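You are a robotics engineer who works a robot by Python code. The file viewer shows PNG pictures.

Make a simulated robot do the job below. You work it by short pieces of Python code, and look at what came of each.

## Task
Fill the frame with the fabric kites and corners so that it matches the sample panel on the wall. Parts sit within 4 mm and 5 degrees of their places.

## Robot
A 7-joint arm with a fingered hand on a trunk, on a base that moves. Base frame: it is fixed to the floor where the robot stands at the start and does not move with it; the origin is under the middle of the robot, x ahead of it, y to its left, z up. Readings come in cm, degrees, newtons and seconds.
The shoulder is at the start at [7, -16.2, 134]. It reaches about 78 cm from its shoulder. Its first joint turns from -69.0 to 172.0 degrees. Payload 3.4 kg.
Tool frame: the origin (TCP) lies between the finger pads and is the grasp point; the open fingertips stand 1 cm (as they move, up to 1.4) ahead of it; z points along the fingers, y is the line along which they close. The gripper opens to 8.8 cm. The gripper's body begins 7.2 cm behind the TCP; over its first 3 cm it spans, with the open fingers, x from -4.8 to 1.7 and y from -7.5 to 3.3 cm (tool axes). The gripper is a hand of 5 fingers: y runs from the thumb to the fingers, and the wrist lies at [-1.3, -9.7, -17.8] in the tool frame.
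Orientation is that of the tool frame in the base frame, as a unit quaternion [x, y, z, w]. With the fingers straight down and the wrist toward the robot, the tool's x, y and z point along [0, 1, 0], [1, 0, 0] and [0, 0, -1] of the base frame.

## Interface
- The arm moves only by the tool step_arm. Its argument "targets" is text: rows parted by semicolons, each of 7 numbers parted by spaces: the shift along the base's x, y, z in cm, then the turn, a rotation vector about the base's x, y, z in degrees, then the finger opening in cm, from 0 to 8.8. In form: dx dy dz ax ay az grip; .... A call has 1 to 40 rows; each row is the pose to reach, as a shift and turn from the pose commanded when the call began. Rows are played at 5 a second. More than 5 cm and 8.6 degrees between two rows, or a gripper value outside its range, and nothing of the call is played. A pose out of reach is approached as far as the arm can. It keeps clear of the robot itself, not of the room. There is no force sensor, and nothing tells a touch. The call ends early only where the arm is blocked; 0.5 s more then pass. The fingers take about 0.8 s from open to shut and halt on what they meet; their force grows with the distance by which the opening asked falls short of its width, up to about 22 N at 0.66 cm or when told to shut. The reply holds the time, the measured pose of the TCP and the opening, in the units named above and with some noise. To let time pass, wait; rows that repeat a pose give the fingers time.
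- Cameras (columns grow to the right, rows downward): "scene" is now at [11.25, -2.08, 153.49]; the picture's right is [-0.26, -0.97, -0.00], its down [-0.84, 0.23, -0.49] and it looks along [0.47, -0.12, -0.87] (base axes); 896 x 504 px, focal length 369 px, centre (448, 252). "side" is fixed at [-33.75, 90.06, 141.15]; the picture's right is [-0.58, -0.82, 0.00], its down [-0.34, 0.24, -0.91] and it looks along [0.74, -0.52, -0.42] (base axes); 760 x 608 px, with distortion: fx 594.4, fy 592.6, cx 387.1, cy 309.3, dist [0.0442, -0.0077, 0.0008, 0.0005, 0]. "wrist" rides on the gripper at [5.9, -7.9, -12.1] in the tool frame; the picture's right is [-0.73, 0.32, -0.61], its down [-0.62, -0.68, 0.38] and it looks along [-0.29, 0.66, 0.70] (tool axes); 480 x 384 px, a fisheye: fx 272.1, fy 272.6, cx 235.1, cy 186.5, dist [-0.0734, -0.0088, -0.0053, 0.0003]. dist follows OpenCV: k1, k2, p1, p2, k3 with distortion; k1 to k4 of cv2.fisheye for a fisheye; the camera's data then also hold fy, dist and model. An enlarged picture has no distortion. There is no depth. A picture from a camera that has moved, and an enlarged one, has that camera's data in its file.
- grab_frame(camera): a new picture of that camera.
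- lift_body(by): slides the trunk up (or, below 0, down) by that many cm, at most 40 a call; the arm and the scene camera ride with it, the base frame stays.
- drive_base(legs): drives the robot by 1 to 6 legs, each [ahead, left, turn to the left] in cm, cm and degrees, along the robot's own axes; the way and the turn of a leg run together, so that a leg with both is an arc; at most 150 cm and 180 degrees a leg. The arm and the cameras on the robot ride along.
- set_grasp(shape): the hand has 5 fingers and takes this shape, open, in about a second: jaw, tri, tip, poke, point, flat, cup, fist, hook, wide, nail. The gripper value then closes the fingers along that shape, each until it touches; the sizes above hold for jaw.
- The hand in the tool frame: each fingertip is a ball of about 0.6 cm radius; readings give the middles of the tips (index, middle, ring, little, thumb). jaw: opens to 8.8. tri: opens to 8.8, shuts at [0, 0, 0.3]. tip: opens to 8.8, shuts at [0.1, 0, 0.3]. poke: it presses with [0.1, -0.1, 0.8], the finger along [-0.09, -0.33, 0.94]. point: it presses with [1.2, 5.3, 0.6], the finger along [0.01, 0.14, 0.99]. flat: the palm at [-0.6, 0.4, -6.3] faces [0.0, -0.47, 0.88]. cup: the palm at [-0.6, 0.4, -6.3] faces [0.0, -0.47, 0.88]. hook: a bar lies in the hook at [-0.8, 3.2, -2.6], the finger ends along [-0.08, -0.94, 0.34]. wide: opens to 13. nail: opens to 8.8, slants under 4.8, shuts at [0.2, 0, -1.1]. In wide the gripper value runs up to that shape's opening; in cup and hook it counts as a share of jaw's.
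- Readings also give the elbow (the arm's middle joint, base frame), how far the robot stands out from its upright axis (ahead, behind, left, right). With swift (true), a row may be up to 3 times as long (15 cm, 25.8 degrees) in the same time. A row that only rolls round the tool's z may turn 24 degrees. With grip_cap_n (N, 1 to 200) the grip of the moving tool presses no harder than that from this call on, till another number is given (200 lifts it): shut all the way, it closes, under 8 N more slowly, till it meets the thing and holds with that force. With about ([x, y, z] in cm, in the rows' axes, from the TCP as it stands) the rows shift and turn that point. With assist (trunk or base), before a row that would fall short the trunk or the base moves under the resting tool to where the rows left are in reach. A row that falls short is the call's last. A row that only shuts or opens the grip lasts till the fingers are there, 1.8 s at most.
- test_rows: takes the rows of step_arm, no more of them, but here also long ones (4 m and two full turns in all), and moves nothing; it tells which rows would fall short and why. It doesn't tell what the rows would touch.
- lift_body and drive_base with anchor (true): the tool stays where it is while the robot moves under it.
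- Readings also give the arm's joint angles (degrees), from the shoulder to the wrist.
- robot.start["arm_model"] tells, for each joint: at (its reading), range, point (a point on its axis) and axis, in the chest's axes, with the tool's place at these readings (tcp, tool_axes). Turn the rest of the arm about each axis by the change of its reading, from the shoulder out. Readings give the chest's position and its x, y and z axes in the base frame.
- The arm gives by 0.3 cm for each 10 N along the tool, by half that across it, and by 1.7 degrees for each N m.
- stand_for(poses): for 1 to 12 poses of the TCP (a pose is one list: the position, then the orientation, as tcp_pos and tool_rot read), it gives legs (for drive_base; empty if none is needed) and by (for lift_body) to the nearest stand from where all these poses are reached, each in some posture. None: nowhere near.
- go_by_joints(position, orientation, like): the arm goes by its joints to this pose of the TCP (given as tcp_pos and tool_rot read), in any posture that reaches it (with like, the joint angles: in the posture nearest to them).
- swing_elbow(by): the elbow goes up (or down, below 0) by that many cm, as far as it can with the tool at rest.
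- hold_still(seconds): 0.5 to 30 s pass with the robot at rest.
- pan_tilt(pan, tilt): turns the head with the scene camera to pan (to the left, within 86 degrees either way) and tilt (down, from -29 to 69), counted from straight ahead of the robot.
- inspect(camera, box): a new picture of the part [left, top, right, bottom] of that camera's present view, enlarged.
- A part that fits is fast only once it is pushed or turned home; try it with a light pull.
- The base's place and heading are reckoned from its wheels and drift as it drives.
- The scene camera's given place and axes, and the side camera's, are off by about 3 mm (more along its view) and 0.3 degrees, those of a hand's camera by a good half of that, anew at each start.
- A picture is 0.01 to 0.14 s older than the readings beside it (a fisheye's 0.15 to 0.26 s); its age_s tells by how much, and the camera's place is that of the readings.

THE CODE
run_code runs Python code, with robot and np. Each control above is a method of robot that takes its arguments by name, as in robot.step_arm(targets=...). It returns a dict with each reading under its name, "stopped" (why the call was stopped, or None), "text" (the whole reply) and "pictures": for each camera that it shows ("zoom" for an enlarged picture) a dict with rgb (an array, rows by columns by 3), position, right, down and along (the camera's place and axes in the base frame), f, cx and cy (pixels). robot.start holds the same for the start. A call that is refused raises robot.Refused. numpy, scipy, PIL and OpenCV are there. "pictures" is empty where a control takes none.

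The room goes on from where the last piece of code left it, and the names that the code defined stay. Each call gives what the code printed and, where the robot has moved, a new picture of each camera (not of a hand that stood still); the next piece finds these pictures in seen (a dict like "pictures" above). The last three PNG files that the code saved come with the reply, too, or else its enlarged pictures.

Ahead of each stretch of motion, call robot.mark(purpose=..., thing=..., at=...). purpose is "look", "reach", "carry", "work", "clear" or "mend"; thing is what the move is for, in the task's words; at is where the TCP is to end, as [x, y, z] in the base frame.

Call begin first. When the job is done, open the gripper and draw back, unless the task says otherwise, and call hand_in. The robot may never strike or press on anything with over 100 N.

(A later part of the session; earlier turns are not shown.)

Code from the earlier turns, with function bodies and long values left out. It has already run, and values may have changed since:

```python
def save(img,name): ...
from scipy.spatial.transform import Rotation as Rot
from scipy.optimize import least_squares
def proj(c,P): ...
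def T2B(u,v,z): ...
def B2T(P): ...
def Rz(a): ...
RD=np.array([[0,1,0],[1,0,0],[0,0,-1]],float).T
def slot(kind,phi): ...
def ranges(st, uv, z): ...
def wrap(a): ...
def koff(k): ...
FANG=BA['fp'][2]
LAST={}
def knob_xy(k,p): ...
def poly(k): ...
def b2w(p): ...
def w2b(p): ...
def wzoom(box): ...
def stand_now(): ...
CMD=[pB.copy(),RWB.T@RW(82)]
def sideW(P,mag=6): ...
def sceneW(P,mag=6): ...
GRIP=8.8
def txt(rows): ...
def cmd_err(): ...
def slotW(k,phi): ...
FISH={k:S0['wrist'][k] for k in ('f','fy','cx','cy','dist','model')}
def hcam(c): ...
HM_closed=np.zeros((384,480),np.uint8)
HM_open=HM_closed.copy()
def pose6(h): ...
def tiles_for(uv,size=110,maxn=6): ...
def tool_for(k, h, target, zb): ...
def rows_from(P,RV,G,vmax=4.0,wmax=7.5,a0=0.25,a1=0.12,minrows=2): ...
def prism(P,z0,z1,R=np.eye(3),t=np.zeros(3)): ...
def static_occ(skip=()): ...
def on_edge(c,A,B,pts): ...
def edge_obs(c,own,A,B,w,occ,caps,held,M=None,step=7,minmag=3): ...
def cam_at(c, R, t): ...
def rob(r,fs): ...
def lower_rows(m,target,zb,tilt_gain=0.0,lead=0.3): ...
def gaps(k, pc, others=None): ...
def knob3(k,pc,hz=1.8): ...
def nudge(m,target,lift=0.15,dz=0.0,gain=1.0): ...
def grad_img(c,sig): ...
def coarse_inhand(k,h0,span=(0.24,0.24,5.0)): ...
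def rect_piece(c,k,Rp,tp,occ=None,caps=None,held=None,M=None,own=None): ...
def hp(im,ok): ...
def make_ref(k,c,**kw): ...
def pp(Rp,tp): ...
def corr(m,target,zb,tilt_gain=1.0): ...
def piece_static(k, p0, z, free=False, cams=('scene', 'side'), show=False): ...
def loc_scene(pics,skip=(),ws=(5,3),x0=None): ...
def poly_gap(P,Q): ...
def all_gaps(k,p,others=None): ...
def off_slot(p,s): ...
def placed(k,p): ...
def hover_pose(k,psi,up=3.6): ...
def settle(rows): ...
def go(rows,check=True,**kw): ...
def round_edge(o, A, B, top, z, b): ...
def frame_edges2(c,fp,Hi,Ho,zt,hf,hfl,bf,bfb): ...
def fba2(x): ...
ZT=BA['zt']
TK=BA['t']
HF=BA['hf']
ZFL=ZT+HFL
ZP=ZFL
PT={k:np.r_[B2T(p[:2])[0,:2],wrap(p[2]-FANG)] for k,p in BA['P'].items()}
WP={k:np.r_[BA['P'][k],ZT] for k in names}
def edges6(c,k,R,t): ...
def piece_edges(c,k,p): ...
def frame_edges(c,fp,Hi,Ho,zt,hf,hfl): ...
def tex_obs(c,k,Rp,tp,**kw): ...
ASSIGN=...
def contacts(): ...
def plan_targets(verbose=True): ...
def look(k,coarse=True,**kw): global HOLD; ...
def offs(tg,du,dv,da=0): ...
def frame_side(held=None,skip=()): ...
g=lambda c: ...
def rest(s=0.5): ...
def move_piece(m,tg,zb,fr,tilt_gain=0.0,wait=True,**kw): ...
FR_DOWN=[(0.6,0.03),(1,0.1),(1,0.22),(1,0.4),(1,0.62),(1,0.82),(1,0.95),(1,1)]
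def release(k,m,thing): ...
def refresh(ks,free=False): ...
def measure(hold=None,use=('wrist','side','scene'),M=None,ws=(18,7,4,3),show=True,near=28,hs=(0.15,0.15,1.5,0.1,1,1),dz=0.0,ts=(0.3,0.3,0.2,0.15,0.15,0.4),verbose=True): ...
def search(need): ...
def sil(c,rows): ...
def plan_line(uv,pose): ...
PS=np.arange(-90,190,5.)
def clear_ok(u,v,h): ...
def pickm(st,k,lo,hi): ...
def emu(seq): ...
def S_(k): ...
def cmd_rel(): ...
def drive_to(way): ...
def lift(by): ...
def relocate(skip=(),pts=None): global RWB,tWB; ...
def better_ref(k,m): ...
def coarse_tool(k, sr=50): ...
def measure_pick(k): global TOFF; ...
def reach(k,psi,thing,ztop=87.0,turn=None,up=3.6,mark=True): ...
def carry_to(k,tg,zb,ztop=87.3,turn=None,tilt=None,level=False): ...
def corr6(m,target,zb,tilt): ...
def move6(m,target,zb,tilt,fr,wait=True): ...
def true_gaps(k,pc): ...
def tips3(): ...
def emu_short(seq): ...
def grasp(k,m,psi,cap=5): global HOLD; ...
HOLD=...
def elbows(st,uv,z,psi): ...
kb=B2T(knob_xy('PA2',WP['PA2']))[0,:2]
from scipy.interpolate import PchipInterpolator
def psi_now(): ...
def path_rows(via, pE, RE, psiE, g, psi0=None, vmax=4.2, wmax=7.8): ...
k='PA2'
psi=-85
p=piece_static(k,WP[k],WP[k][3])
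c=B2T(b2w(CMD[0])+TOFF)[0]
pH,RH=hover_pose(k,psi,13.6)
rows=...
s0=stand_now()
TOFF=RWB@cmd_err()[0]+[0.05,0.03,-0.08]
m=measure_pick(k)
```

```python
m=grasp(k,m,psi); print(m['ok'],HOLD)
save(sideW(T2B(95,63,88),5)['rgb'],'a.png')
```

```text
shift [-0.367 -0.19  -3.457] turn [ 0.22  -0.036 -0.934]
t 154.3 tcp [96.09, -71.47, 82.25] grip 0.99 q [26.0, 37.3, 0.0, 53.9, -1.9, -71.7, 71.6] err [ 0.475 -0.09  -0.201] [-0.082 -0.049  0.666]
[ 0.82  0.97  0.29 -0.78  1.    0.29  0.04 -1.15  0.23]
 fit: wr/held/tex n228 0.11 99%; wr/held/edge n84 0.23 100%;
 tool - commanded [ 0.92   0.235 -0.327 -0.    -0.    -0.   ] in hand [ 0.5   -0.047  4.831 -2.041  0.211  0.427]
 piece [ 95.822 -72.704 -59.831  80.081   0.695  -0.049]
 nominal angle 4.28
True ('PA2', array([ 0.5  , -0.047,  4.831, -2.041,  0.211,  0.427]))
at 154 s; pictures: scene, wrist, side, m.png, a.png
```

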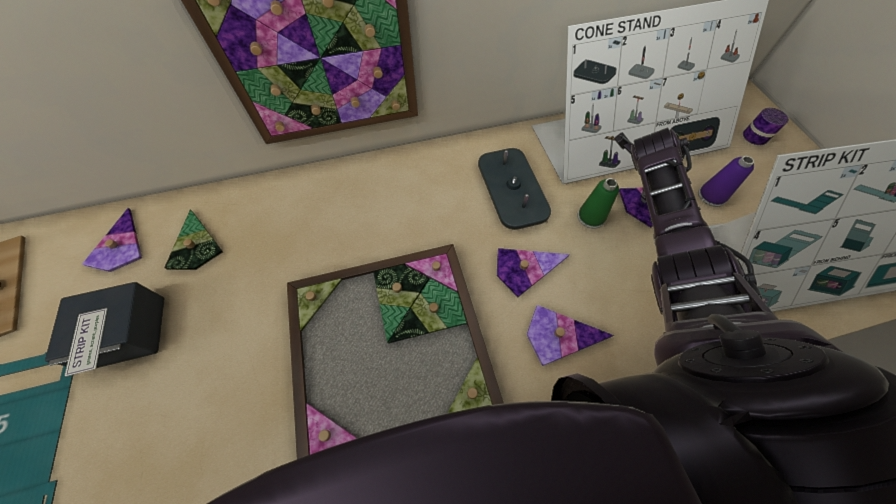

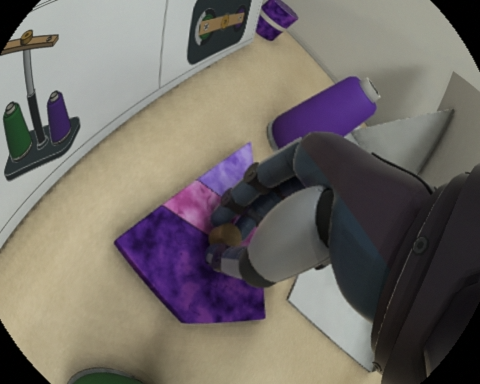

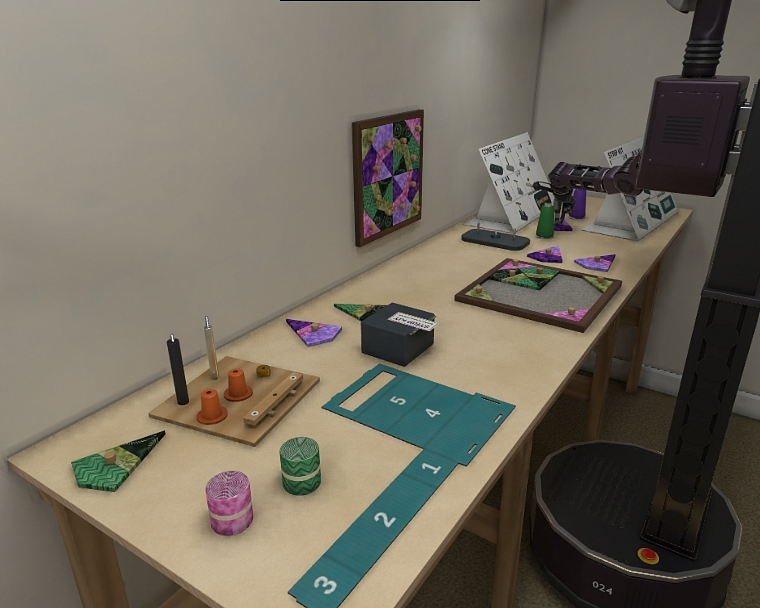

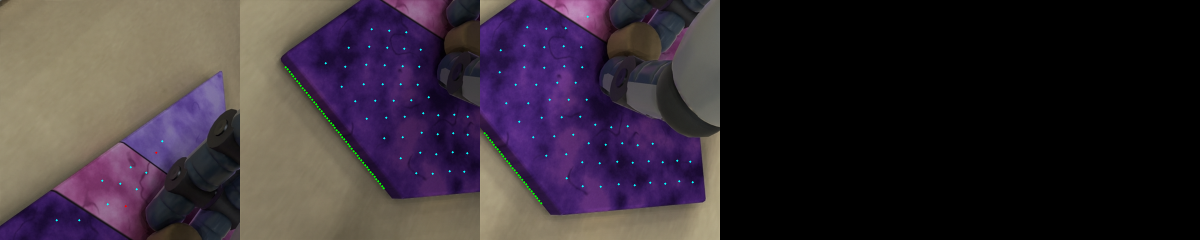

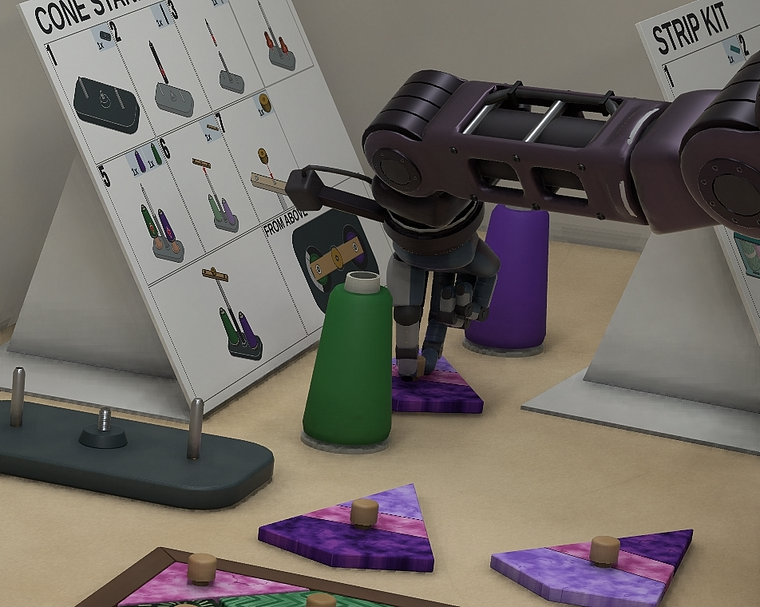

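```python
TG=plan_targets(); tg=TG[k]; t1=offs(tg,-1.2,-0.55)
TOFF=np.array([0.6,0.08,-0.27])
h=HOLD[1].copy(); h[4:6]=0
pT,RT_=tool_for(k,h,t1,ZT+HF+0.7); e=B2T(pT)[0]; y=RT_[:,1]; psiE=wrap(np.degrees(np.arctan2(y[1],y[0]))-FANG-90); print(e,psiE)
robot.mark(purpose='carry',thing='purple kite',at=[float(x) for x in w2b(tool_for(k,h,tg,ZFL)[0])])
lift(10)
c=B2T(b2w(CMD[0])+TOFF)[0]; print(c)
rows=path_rows([(c[0]-1,c[1]-0.2,95.2,-84),(97,62.2,96.2,-74),(88,60,96.2,-48),(76,54.5,95,-12),(64,48.5,92,26),(e[0]+1.5,e[1]+0.6,88.2,psiE-4),(e[0],e[1],86.3,psiE)],pT-TOFF,RT_,psiE,0,vmax=4.0,wmax=7.3)
print(len(rows)); print(np.c_[B2T(b2w(CMD[0])+rows[:,:3]@RWB.T+TOFF),rows[:,3:]].round(1))
if go(rows):
    rest(); m=look(k); print(m['ok'])
```

```text
GA2 [ 0.042 -0.002  0.158] least gap 0.121
GB1 [0.022 0.037 0.017] least gap 0.123
PB1 [-0.017  0.015 -0.137] least gap 0.098
PA2 [-0.029 -0.045 -0.272] least gap 0.1
PA1 [ 0.016 -0.041  0.33 ] least gap 0.092
PB2 [-0.053 -0.042  0.513] least gap 0.099
[51.138 42.422 84.392] 62.39682382552843
156.0 [32.66, -37.83, 134.92] err [ 0.485  0.2   -0.371] [-0.082 -0.049  0.666]
[102.044  62.575  92.181]
28
[[101.9  62.5  92.9   0.   -0.    0.1   0. ]
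 [101.5  62.4  94.4   0.   -0.    0.9   0. ]
 [ 99.8  62.3  95.8   0.   -0.    4.8   0. ]
 [ 97.3  62.2  96.2   0.   -0.   11.2   0. ]
 [ 94.7  61.8  96.2   0.   -0.   18.3   0. ]
 [ 92.2  61.3  96.2   0.   -0.   25.3   0. ]
 [ 89.8  60.6  96.2   0.   -0.   32.4   0. ]
 [ 87.5  59.8  96.2   0.   -0.1  39.5   0. ]
 [ 85.1  58.9  96.1   0.   -0.1  46.6   0. ]
 [ 82.7  57.8  95.9   0.   -0.1  53.7   0. ]
 [ 80.3  56.6  95.6   0.   -0.1  60.8   0. ]
 [ 78.   55.5  95.3   0.   -0.1  67.8   0. ]
 [ 75.7  54.3  95.    0.   -0.1  74.9   0. ]
 [ 73.4  53.2  94.5   0.   -0.1  82.    0. ]
 [ 71.2  52.1  94.    0.   -0.1  89.1   0. ]
 [ 69.   51.   93.5   0.   -0.2  96.2   0. ]
 [ 66.8  49.9  92.8  -0.   -0.2 103.3   0. ]
 [ 64.5  48.8  92.2  -0.   -0.2 110.3   0. ]
 [ 62.2  47.6  91.5  -0.   -0.2 117.4   0. ]
 [ 59.7  46.4  90.9  -0.1  -0.2 124.5   0. ]
 [ 57.5  45.3  90.3  -0.1  -0.2 130.9   0. ]
 [ 55.5  44.3  89.6  -0.1  -0.2 136.5   0. ]
 [ 53.8  43.5  88.9  -0.1  -0.3 141.2   0. ]
 [ 52.3  42.9  88.   -0.1  -0.3 145.2   0. ]
 [ 51.3  42.5  86.8  -0.1  -0.3 148.    0. ]
 [ 51.1  42.4  85.6  -0.1  -0.3 148.3   0. ]
 [ 51.1  42.4  84.8  -0.1  -0.3 148.3   0. ]
 [ 51.1  42.4  84.4  -0.1  -0.3 148.3   0. ]]
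t 162.5 tcp [58.24, -31.69, 84.43] grip 0.95 q [3.5, 41.5, -61.1, 112.7, 22.7, -40.2, -0.9] err [ 0.442  0.099 -0.232] [ 0.098 -0.349  0.24 ]
 fit: wr/world/edge n652 0.16 93%; wr/world/tex n232 0.44 86%; wr/held/tex n164 0.19 100%; wr/held/edge n233 0.88 58%; si/held/tex n140 0.15 100%; si/held/edge n117 0.79 81%; sc/held/tex n62 0.18 100%; sc/held/edge n137 0.37 91%; sc/world/edge n249 0.26 94%;
 tool - commanded [ 0.568  0.029 -0.282  0.202 -0.292  0.375] in hand [ 0.564 -0.095  5.801 -2.07  -0.498 -1.144]
 piece [ 58.214 -31.759  89.854  82.312   1.29   -0.904]
 hand camera alone, minus all [-0.021 -0.01  -0.028  0.061 -0.274  0.116]
 off slot [-1.232 -0.562  1.085] gaps {'GA1': 0.515, 'CO1': 0.639} corners over the felt [1.775 1.398 1.432 1.567]
True
at 163 s; pictures: scene, wrist, side, m.png
```

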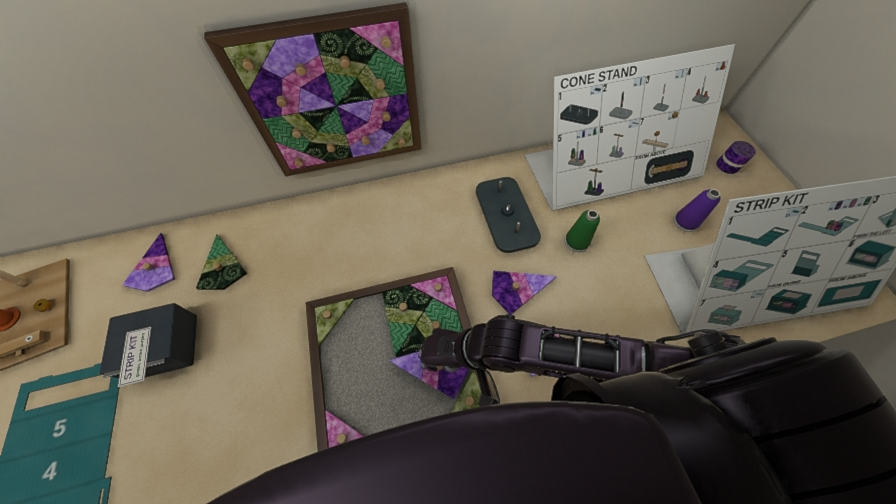

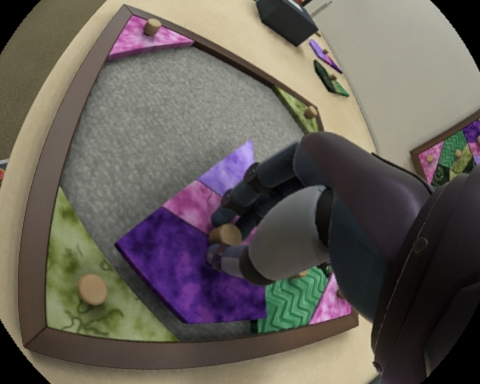

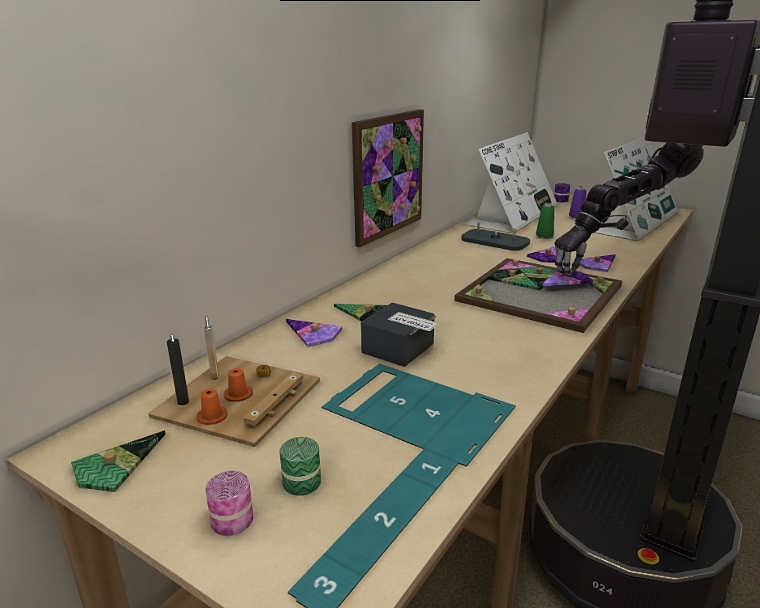

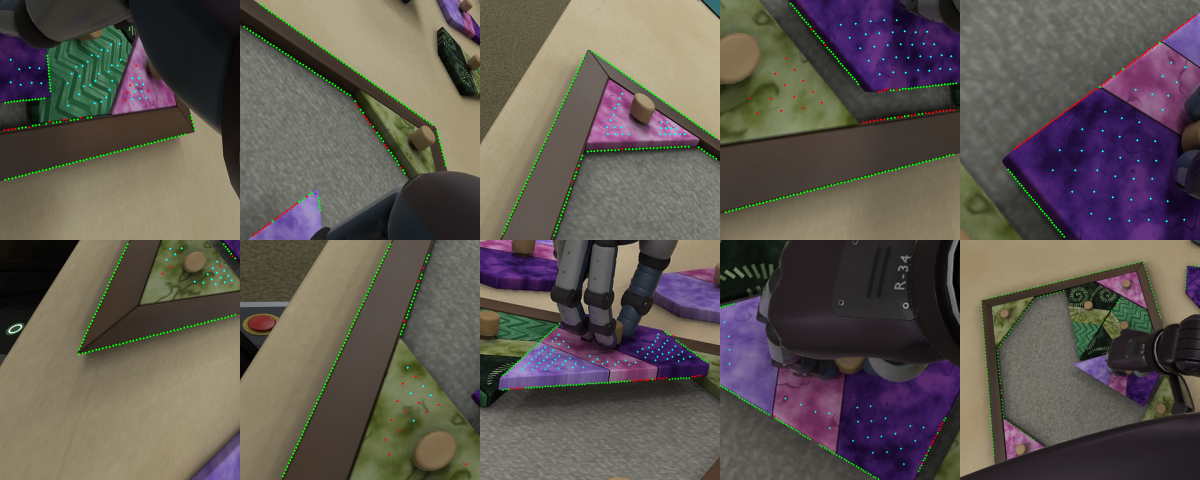

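```python
print(B2T(b2w(LAST['elbow'])))
move_piece(m,offs(tg,-1.05,-0.47),ZFL+0.27,FR_DOWN,1.0)
m=look(k); print(m['ok'])
```

```text
[[ 81.58   26.088 110.43 ]]
 shift [ 0.121 -0.074 -1.279] turn [-1.303  0.886 -1.357]
t 164.9 tcp [58.39, -31.83, 83.22] grip 0.97 q [3.8, 40.3, -61.3, 109.8, 23.3, -40.1, -0.7] err [ 0.471  0.033 -0.163] [ 0.079 -0.133  0.562]
 fit: wr/world/edge n671 0.13 89%; wr/held/tex n156 0.18 100%; wr/world/tex n180 0.44 94%; wr/held/edge n65 0.16 100%; si/held/tex n140 0.17 100%; si/held/edge n72 1.07 32%; sc/world/edge n272 0.15 93%; sc/held/tex n68 0.13 96%; sc/held/edge n106 1.70 25%;
 tool - commanded [ 0.581 -0.027 -0.252  0.216 -0.155  0.587] in hand [ 0.538 -0.048  7.355 -2.052 -0.531  0.962]
 piece [ 58.271 -31.959  90.269  81.068  -2.092   0.344]
 hand camera alone, minus all [-0.011  0.001  0.007  0.049 -0.154  0.044]
 off slot [-1.025 -0.581  1.499] gaps {'GA1': 0.495, 'CO1': 0.453} corners over the felt [-0.024  0.483  0.531  0.416]
True
at 165 s; pictures: scene, wrist, side, m.png
```

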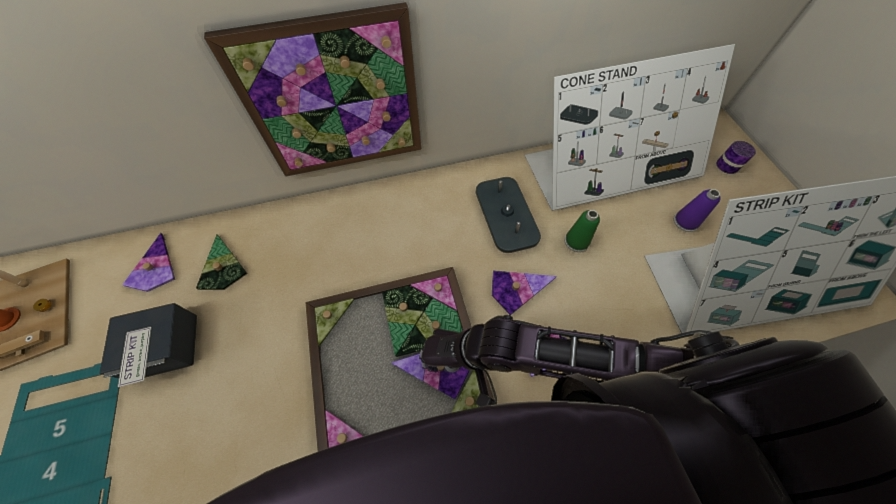

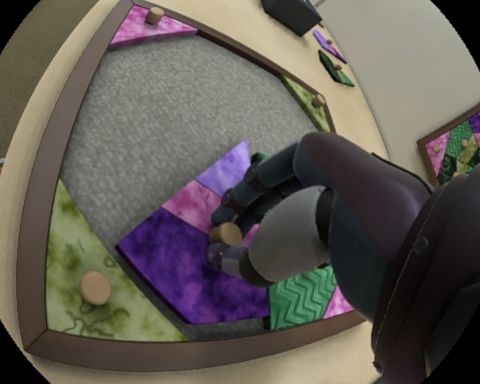

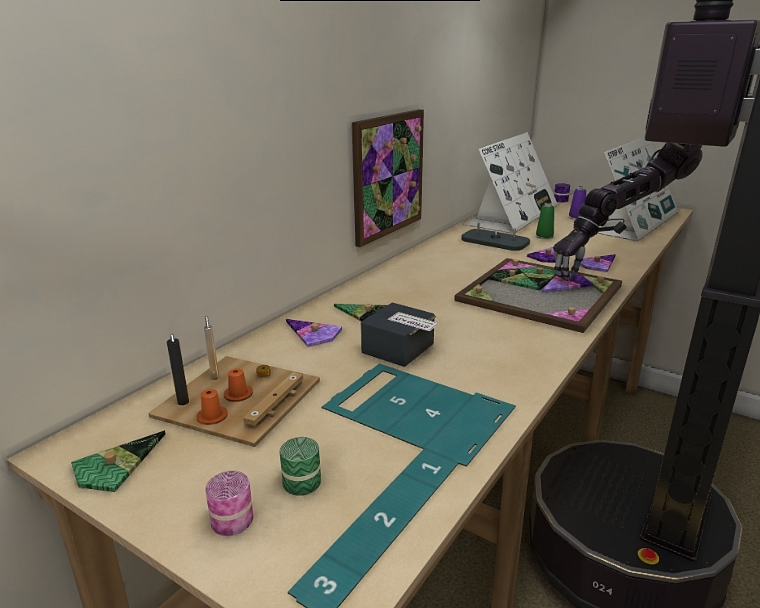

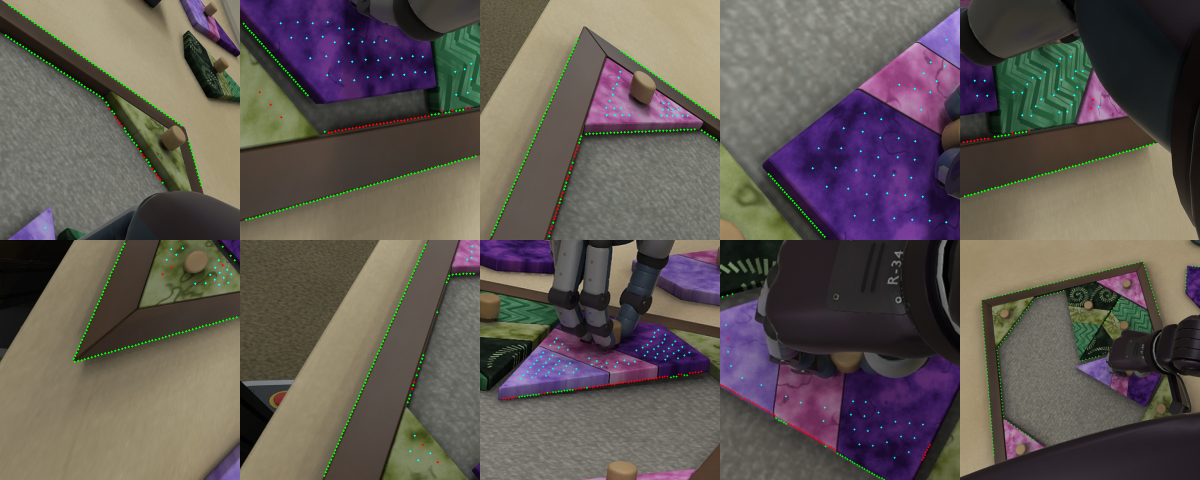

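```python
move_piece(m,offs(tg,0.03,0.03,-0.1),ZFL-0.08,[(0.25,0.0),(0.6,0.05),(0.88,0.15),(1,0.3),(1,0.7),(1,1)],0.8)
m=look(k); print(m['ok'])
```

```text
shift [ 0.885 -0.795 -0.415] turn [ 1.677 -0.251 -1.871]
t 166.9 tcp [59.28, -32.56, 82.91] grip 1.1 q [2.8, 41.9, -60.2, 108.3, 23.9, -35.3, -0.5] err [ 0.476  0.098 -0.058] [ 0.436 -0.155  0.467]
 fit: wr/world/edge n599 0.10 90%; wr/world/tex n130 0.58 69%; wr/held/tex n164 0.17 100%; si/held/tex n140 0.16 100%; si/held/edge n72 1.47 28%; sc/held/tex n74 0.10 100%; sc/held/edge n98 2.09 27%; sc/world/edge n251 0.17 93%;
 tool - commanded [ 0.591 -0.033 -0.237  0.462 -0.105  0.587] in hand [ 0.538 -0.041  6.714 -2.007 -0.842  0.857]
 piece [ 59.172 -32.707  87.752  80.731  -0.102  -0.139]
 hand camera alone, minus all [-0.008 -0.002 -0.012  0.056 -0.169  0.035]
 off slot [-0.001 -0.013 -1.017] gaps {'right': 0.027, 'GB2': 0.189, 'GA1': 0.024, 'CO1': 0.168} corners over the felt [-0.033 -0.025 -0.007  0.002]
True
at 167 s; pictures: scene, wrist, side, m.png
```

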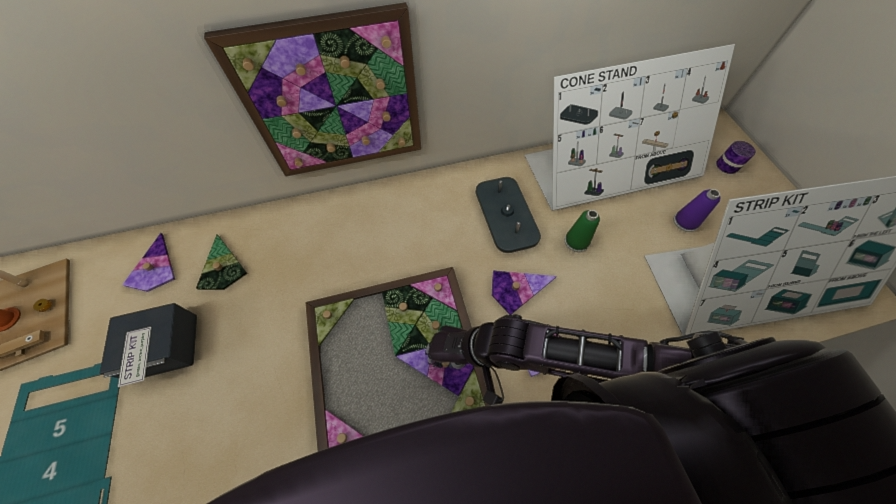

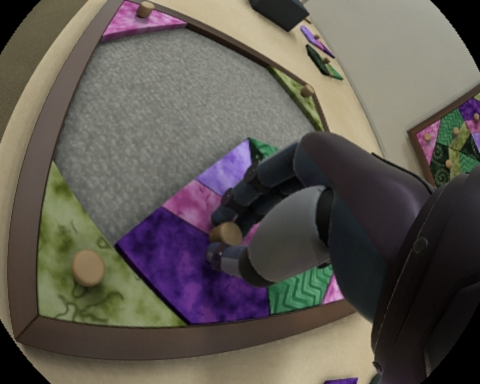

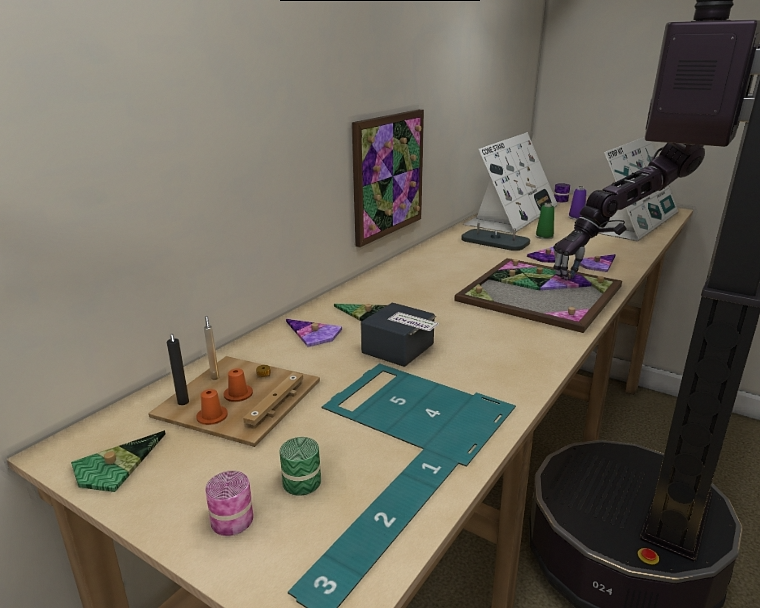

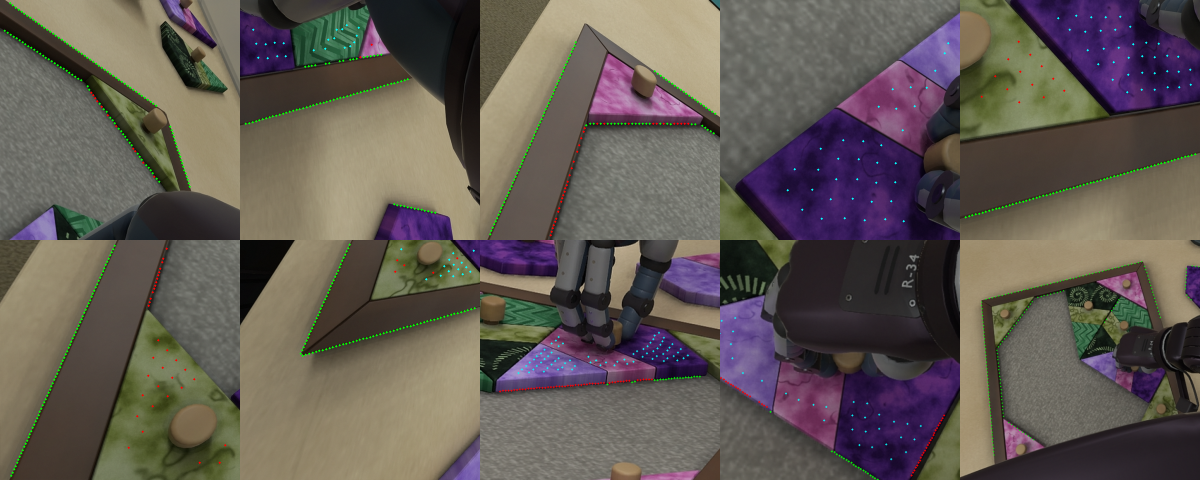

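```python
release(k,m,'purple kite')
k='PB2'; st=stand_now()
rot=wrap(slotW(k,ASSIGN[k])[2]-WP[k][2])
a=np.minimum(ranges(st,PT[k],82),ranges(st,PT[k],88)); b=np.minimum(ranges(st,slot(k,ASSIGN[k]),83),ranges(st,slot(k,ASSIGN[k]),88))
for ps in (60,70,80,90,100,110): print(ps,np.interp(ps,PS,a).round(),np.interp(ps+rot,PS,b).round(),'in hand',wrap(WP[k][2]-(FANG+90+ps)).round())
print('PA1'); k2='PA1'; rot=wrap(slotW(k2,ASSIGN[k2])[2]-WP[k2][2])
a=np.minimum(ranges(st,PT[k2],82),ranges(st,PT[k2],88)); b=np.minimum(ranges(st,slot(k2,ASSIGN[k2]),83),ranges(st,slot(k2,ASSIGN[k2]),88))
for ps in (40,50,60,70,80,90,100): print(ps,np.interp(ps,PS,a).round(),np.interp(ps+rot,PS,b).round(),'in hand',wrap(WP[k2][2]-(FANG+90+ps)).round())
print(poly('PB2'),koff('PB2'))
```

```text
PA2 [ 59.144 -32.71   87.87   80.748  -0.003  -0.002] n [33, 58] med 0.35
 after letting go [-0.009 -0.039 -0.899] {'right': 0.042, 'GB2': 0.209, 'GA1': 0.068, 'CO1': 0.158}
60 34.0 13.0 in hand -166.0
70 37.0 18.0 in hand -176.0
80 39.0 24.0 in hand 174.0
90 41.0 30.0 in hand 164.0
100 42.0 31.0 in hand 154.0
110 40.0 32.0 in hand 144.0
PA1
40 46.0 10.0 in hand -128.0
50 49.0 15.0 in hand -138.0
60 53.0 20.0 in hand -148.0
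70 46.0 27.0 in hand -158.0
80 40.0 30.0 in hand -168.0
90 34.0 30.0 in hand -178.0
100 30.0 30.0 in hand 172.0
[[ 9.391  0.   ]
 [-3.583  5.374]
 [-5.809  0.   ]
 [-3.583 -5.374]] [-0.395  0.   ]
at 169 s; pictures: scene, wrist, side, 1001_zoom.png, 1003_zoom.png, 1004_zoom.png
```

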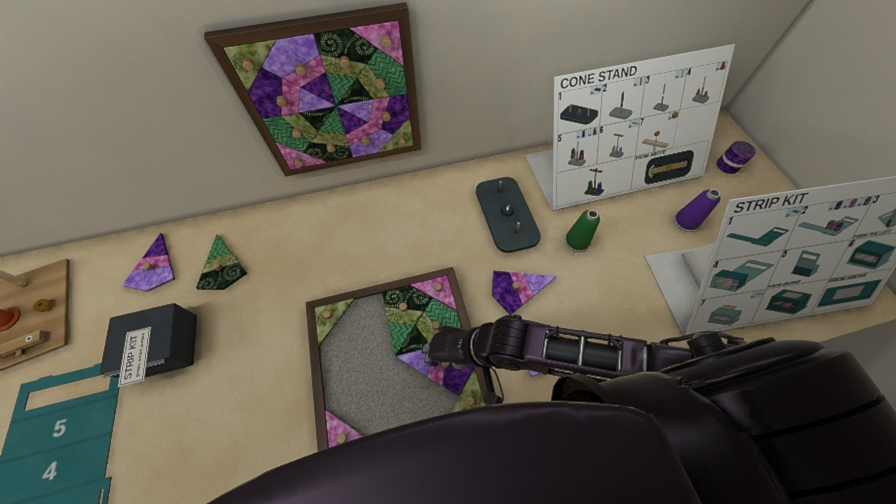

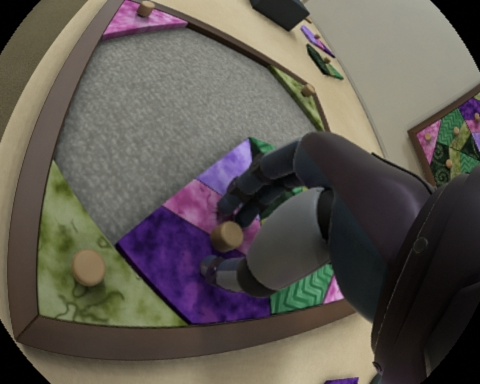

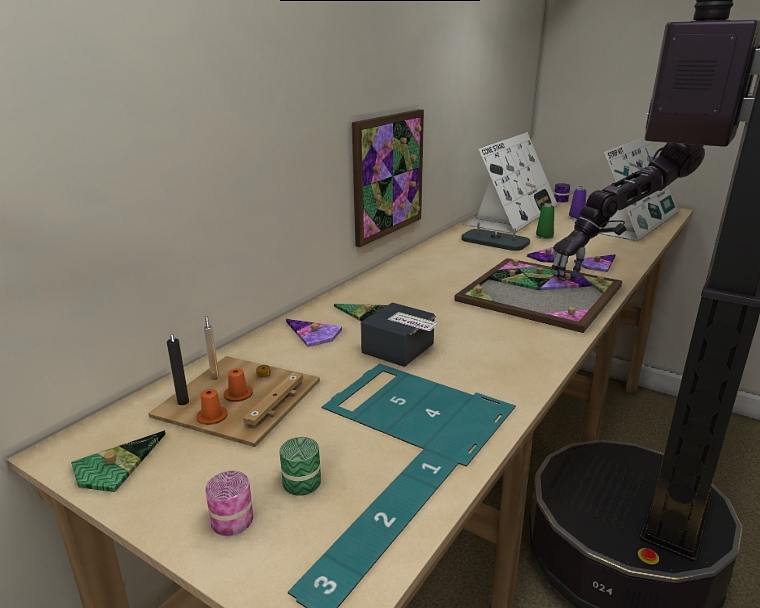

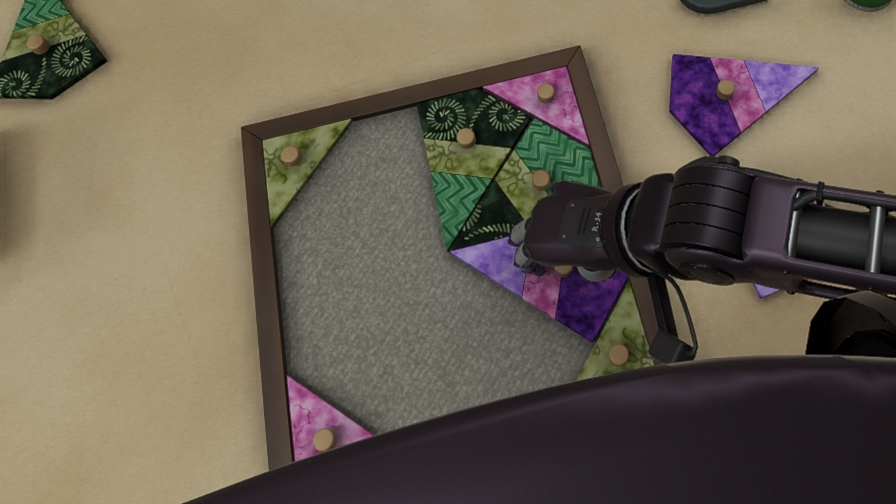

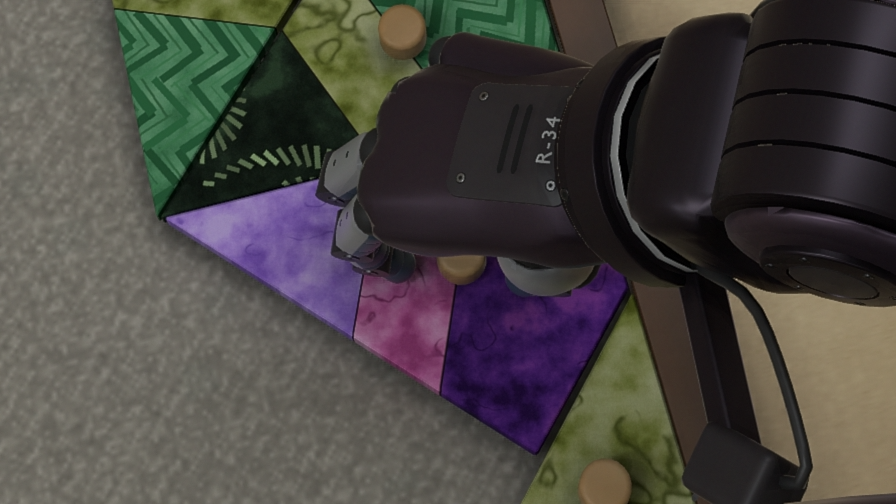

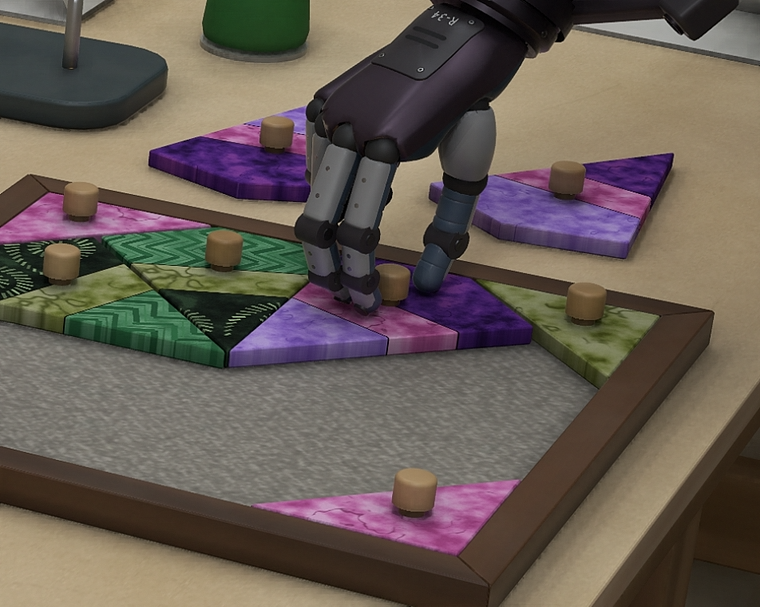

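```python
psi=85; kb=B2T(knob_xy(k,WP[k]))[0,:2]
ok,q,E,mg=elbows(st,kb,85.6,psi); sel=mg>5; print(E[sel].min(0),E[sel].max(0)); 
d=[np.min(np.linalg.norm(np.linspace([100.6,36,80.7],[102,51.3,106.6],30)-e,axis=1)) for e in E[sel]]; print(min(d))
if min(d)>13:
    TOFF=np.array([0.58,0.0,-0.27])
    m=reach(k,psi,'light purple kite'); print(B2T(b2w(LAST['elbow'])))
```

```text
[ 82.709  16.767 112.428] [ 91.359  33.043 126.637]
29.26593752043082
12 rows
t 171.4 tcp [64.99, -51.93, 85.84] grip 3.22 q [20.4, 72.3, -78.3, 100.1, 115.0, -26.8, -96.9] err [ 0.514 -0.027 -0.067] [0.453 0.068 0.402]
 coarse [ 0.206 -0.057  0.   ] peak 8.4
 fit: wr/world/edge n661 0.28 71%; wr/world/tex n940 0.35 93%;
 tool - commanded [ 0.746 -0.084 -0.214  0.394 -0.007  0.583] in hand 
 ok True
[[ 91.383  28.013 124.1  ]]
at 172 s; pictures: scene, wrist, side, m.png
```

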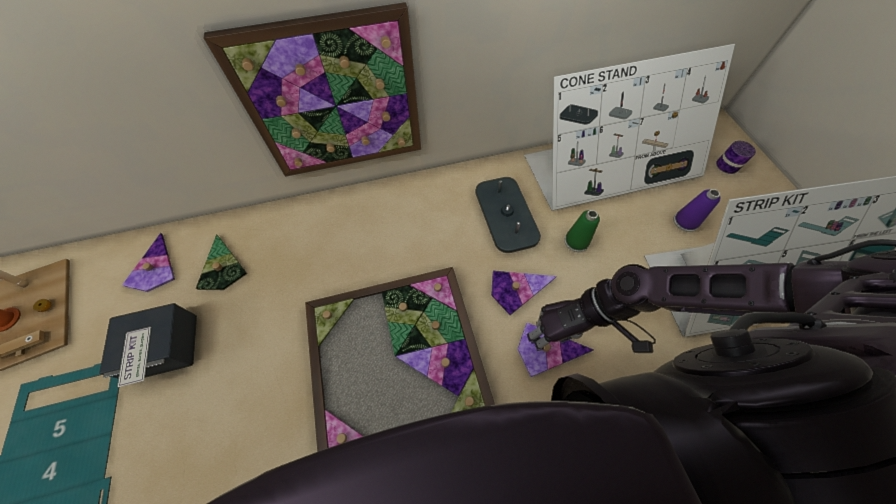

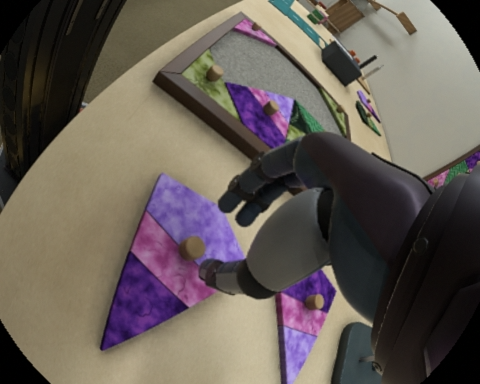

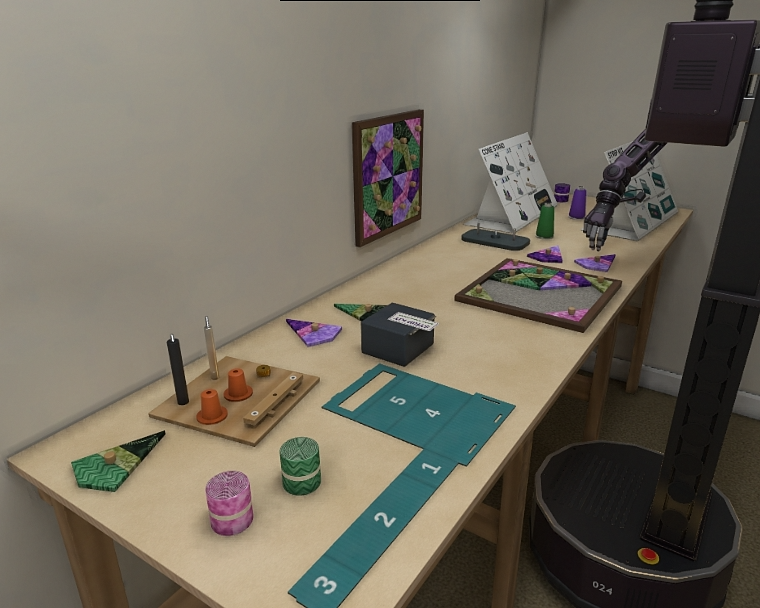

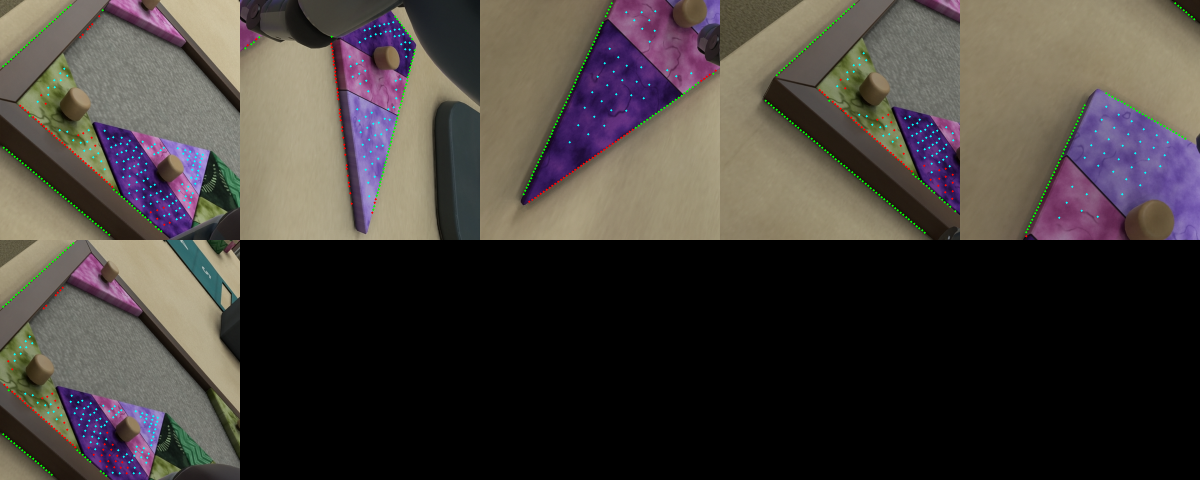

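```python
TG=plan_targets(); tg=TG[k]; t1=offs(tg,-0.55,-1.2)
sl=B2T(t1[:2])[0,:2]; rot=wrap(tg[2]-WP[k][2])
t=emu_short([(st,kb,82,psi),(st,kb,87.3,psi),(st,(kb+sl)/2,87.3,psi+rot/2),(st,sl,87.3,psi+rot),(st,sl,82.8,psi+rot)]); print(t)
if t.startswith('every'):
    m=grasp(k,m,psi); print(m['ok'])
    if m['ok']:
        robot.mark(purpose='carry',thing='light purple kite',at=[float(x) for x in w2b(tool_for(k,HOLD[1],tg,ZFL)[0])])
        TOFF=np.array([0.58,0.03,-0.27])
        rows=carry_to(k,t1,ZT+HF+0.7); print(len(rows))
        if go(rows): rest(); m=look(k); print(m['ok'])
```

```text
GA2 [0.038 0.001 0.015] least gap 0.116
GB1 [ 0.019  0.038 -0.213] least gap 0.114
PB1 [-0.012  0.02  -0.542] least gap 0.087
PA1 [ 0.014 -0.038  0.25 ] least gap 0.093
PB2 [-0.055 -0.039  0.466] least gap 0.099
every row is in reach
 shift [-0.167  0.082 -3.656] turn [-0.394  0.002 -0.583]
t 174.7 tcp [64.82, -51.65, 82.03] grip 0.95 q [17.2, 66.6, -76.8, 92.1, 117.2, -26.5, -101.9] err [ 0.511  0.171 -0.221] [ 0.394 -0.001  0.629]
[ 0.68  0.88  0.39 -0.72  0.95  0.45  0.05 -1.31  0.27]
 fit: wr/world/edge n443 0.27 63%; wr/world/tex n698 0.28 95%; wr/held/tex n194 0.20 93%; wr/held/edge n218 0.17 89%;
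 tool - commanded [ 0.733 -0.069 -0.245  0.384 -0.155  0.614] in hand [ -0.432   0.077 168.945  -2.069   0.203   0.068]
 piece [ 64.492 -52.975 -84.756  79.937  -0.131   0.028]
 nominal angle 168.83
True
17
t 178.6 tcp [65.3, -15.43, 84.44] grip 0.83 q [14.5, 10.6, -57.9, 89.0, 1.8, -53.9, 27.0] err [ 0.524 -0.059 -0.25 ] [ 0.186 -0.176  0.644]
 fit: wr/world/edge n437 0.12 82%; wr/world/tex n314 1.28 33%; wr/held/tex n182 0.14 96%; wr/held/edge n347 0.36 86%; si/held/tex n158 0.12 100%; si/held/edge n142 0.50 87%; sc/world/edge n304 0.23 89%; sc/held/tex n10 0.03 100%; sc/held/edge n32 0.25 84%;
 tool - commanded [ 0.594 -0.029 -0.294  0.168 -0.154  0.711] in hand [ -0.411  -0.014 170.898  -2.118  -2.499   0.544]
 piece [  65.077  -16.402 -133.103   82.277   -1.68    -1.921]
 hand camera alone, minus all [ 0.007 -0.041  0.057  0.044 -0.111  0.315]
 off slot [-0.48  -1.169  3.127] gaps {'GB2': 0.271, 'GA1': 0.271, 'CO2': 0.574, 'PA2': 0.405} corners over the felt [1.514 1.773 1.537 1.294]
True
at 179 s; pictures: scene, wrist, side, m.png
```

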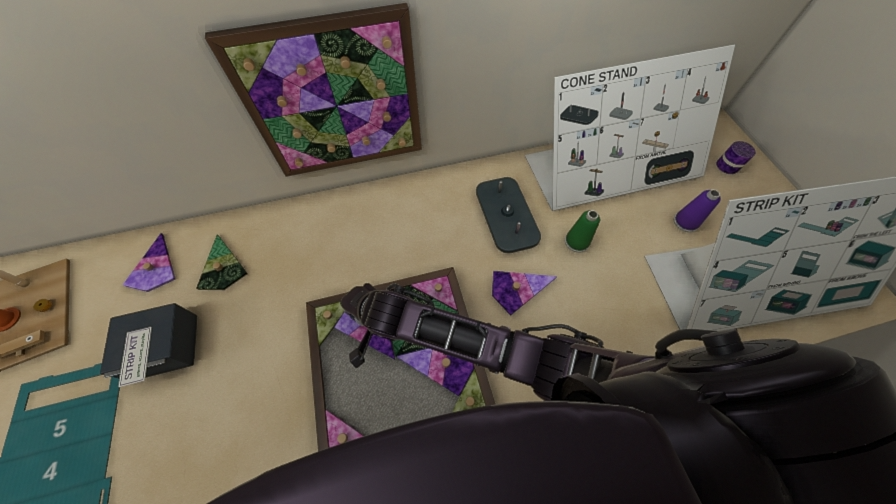

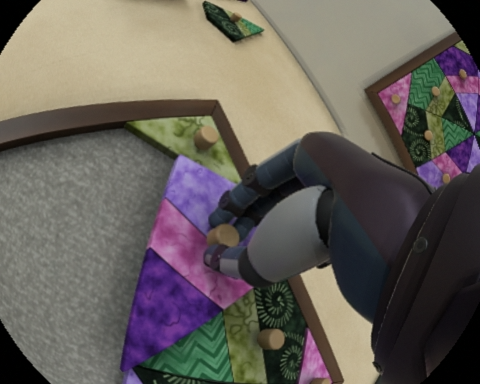

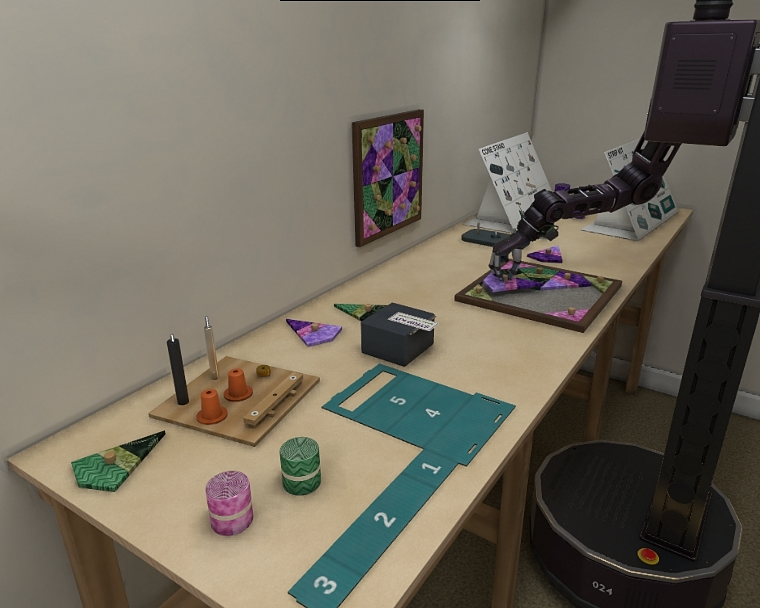

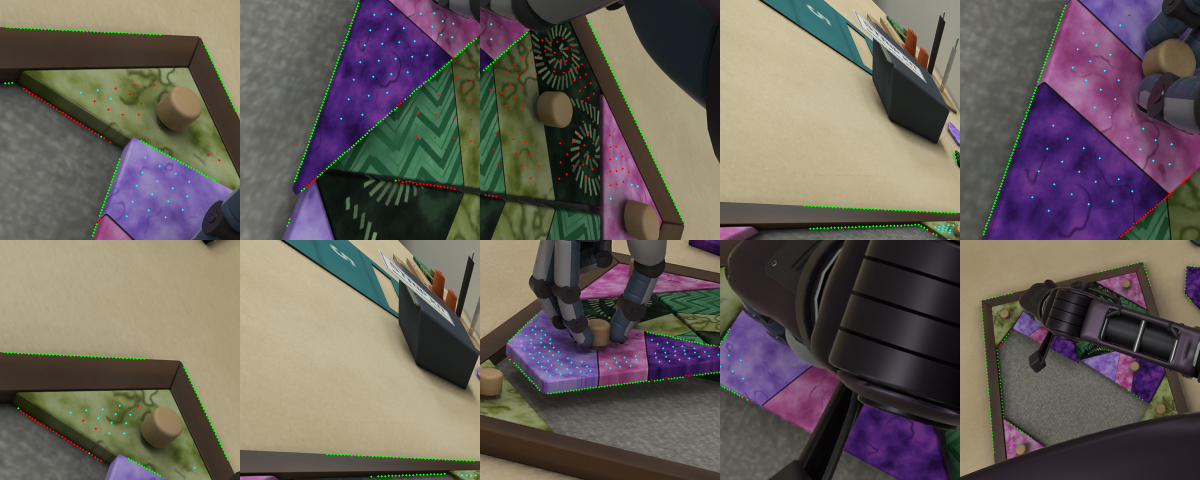

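```python
def piece_wrist(q,m,held=None,M=None,n=3):
    R=m['R']@RD.T; t=m['p']; M=(HM_closed if held else HM_open) if M is None else M
    p=np.r_[WP[q][:3],ZP,0,0]; p0=p.copy(); Rq,tq=pose6(p); cf=cam_at(FISH,R,t); occ=static_occ((q,)+((held,) if held else ()))
    hp_=prism(poly(held),0,TK,*pose6(m['piece'])) if held else None
    P=poly(q); G=np.array([a*P[0]+b*P[i]+(1-a-b)*P[i+1] for i in range(1,len(P)-1) for a in np.linspace(0,1,9) for b in np.linspace(0,1-a,7)])
    uv=proj(cf,np.c_[G,np.full(len(G),TK)]@Rq.T+tq); i=np.round(uv).astype(int); ok=(i[:,0]>=0)&(i[:,0]<480)&(i[:,1]>=0)&(i[:,1]<384); ok&=M[i[:,1].clip(0,383),i[:,0].clip(0,479)]==0
    if ok.sum()<10: print(q,'not in view'); return None
    pics=[cam_at(wzoom(b),R,t) for b in tiles_for(uv[ok],130,n)]
    for sr in (16,8,4):
        obs=[(c,*tex_obs(c,q,*pose6(p),sr=sr,occ=occ,held=hp_,M=M)) for c in pics]; obs=[o for o in obs if len(o[1])]
        if not obs: print(q,'not seen'); return None
        def f(x): Rr,tt=pose6(x); return np.concatenate([(proj(c,X@Rr.T+tt)-U).ravel() for c,X,U in obs])
        p=least_squares(lambda x:np.r_[rob(f(x),max(sr/5,.5)),(x-p0)/np.array([1,1,5,1e-3,1e-2,1e-2])*.3],p).x
    print(q,'stored',off_slot(WP[q],slotW(q,ASSIGN[q])),'hand camera',off_slot(p,slotW(q,ASSIGN[q])),'n',[len(o[1]) for o in obs],'med',np.median(abs(f(p))).round(2)); return p
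for q in ('GB2','CO2','CP1','GA1'):
    piece_wrist(q,m,held=k)
    p=piece_static(q,WP[q],ZP)
    if p is not None: print('   static',off_slot(p,slotW(q,ASSIGN[q])))
```

```text
GB2 stored [-0.094 -0.001  0.834] hand camera [-0.172 -0.019  0.568] n [92, 4] med 0.06
GB2 [ 68.92  -23.133 179.642  80.749   0.     -0.   ] n [9] med 0.07
   static [-0.179 -0.03   0.873]
CO2 stored [ 0.004  0.042 -0.038] hand camera [-0.026  0.061  0.02 ] n [16] med 0.05
CO2 [66.004 -8.103 66.191 80.746 -0.002 -0.008] n [21, 19] med 0.42
   static [-0.003  0.039 -0.079]
CP1 stored [-0.03   0.063 -0.044] hand camera [-0.003  0.053 -0.041] n [16] med 0.15
CP1 [ 74.38  -29.607 -24.09   80.748  -0.001   0.001] n [1, 9] med 0.14
   static [-0.04   0.044 -0.359]
GA1 not seen
GA1 [ 65.954 -29.97  133.317  80.748  -0.      0.   ] n [73] med 0.05
   static [-0.092 -0.065 -0.452]
at 179 s; pictures: 1069_zoom.png, 1071_zoom.png, 1072_zoom.png
```

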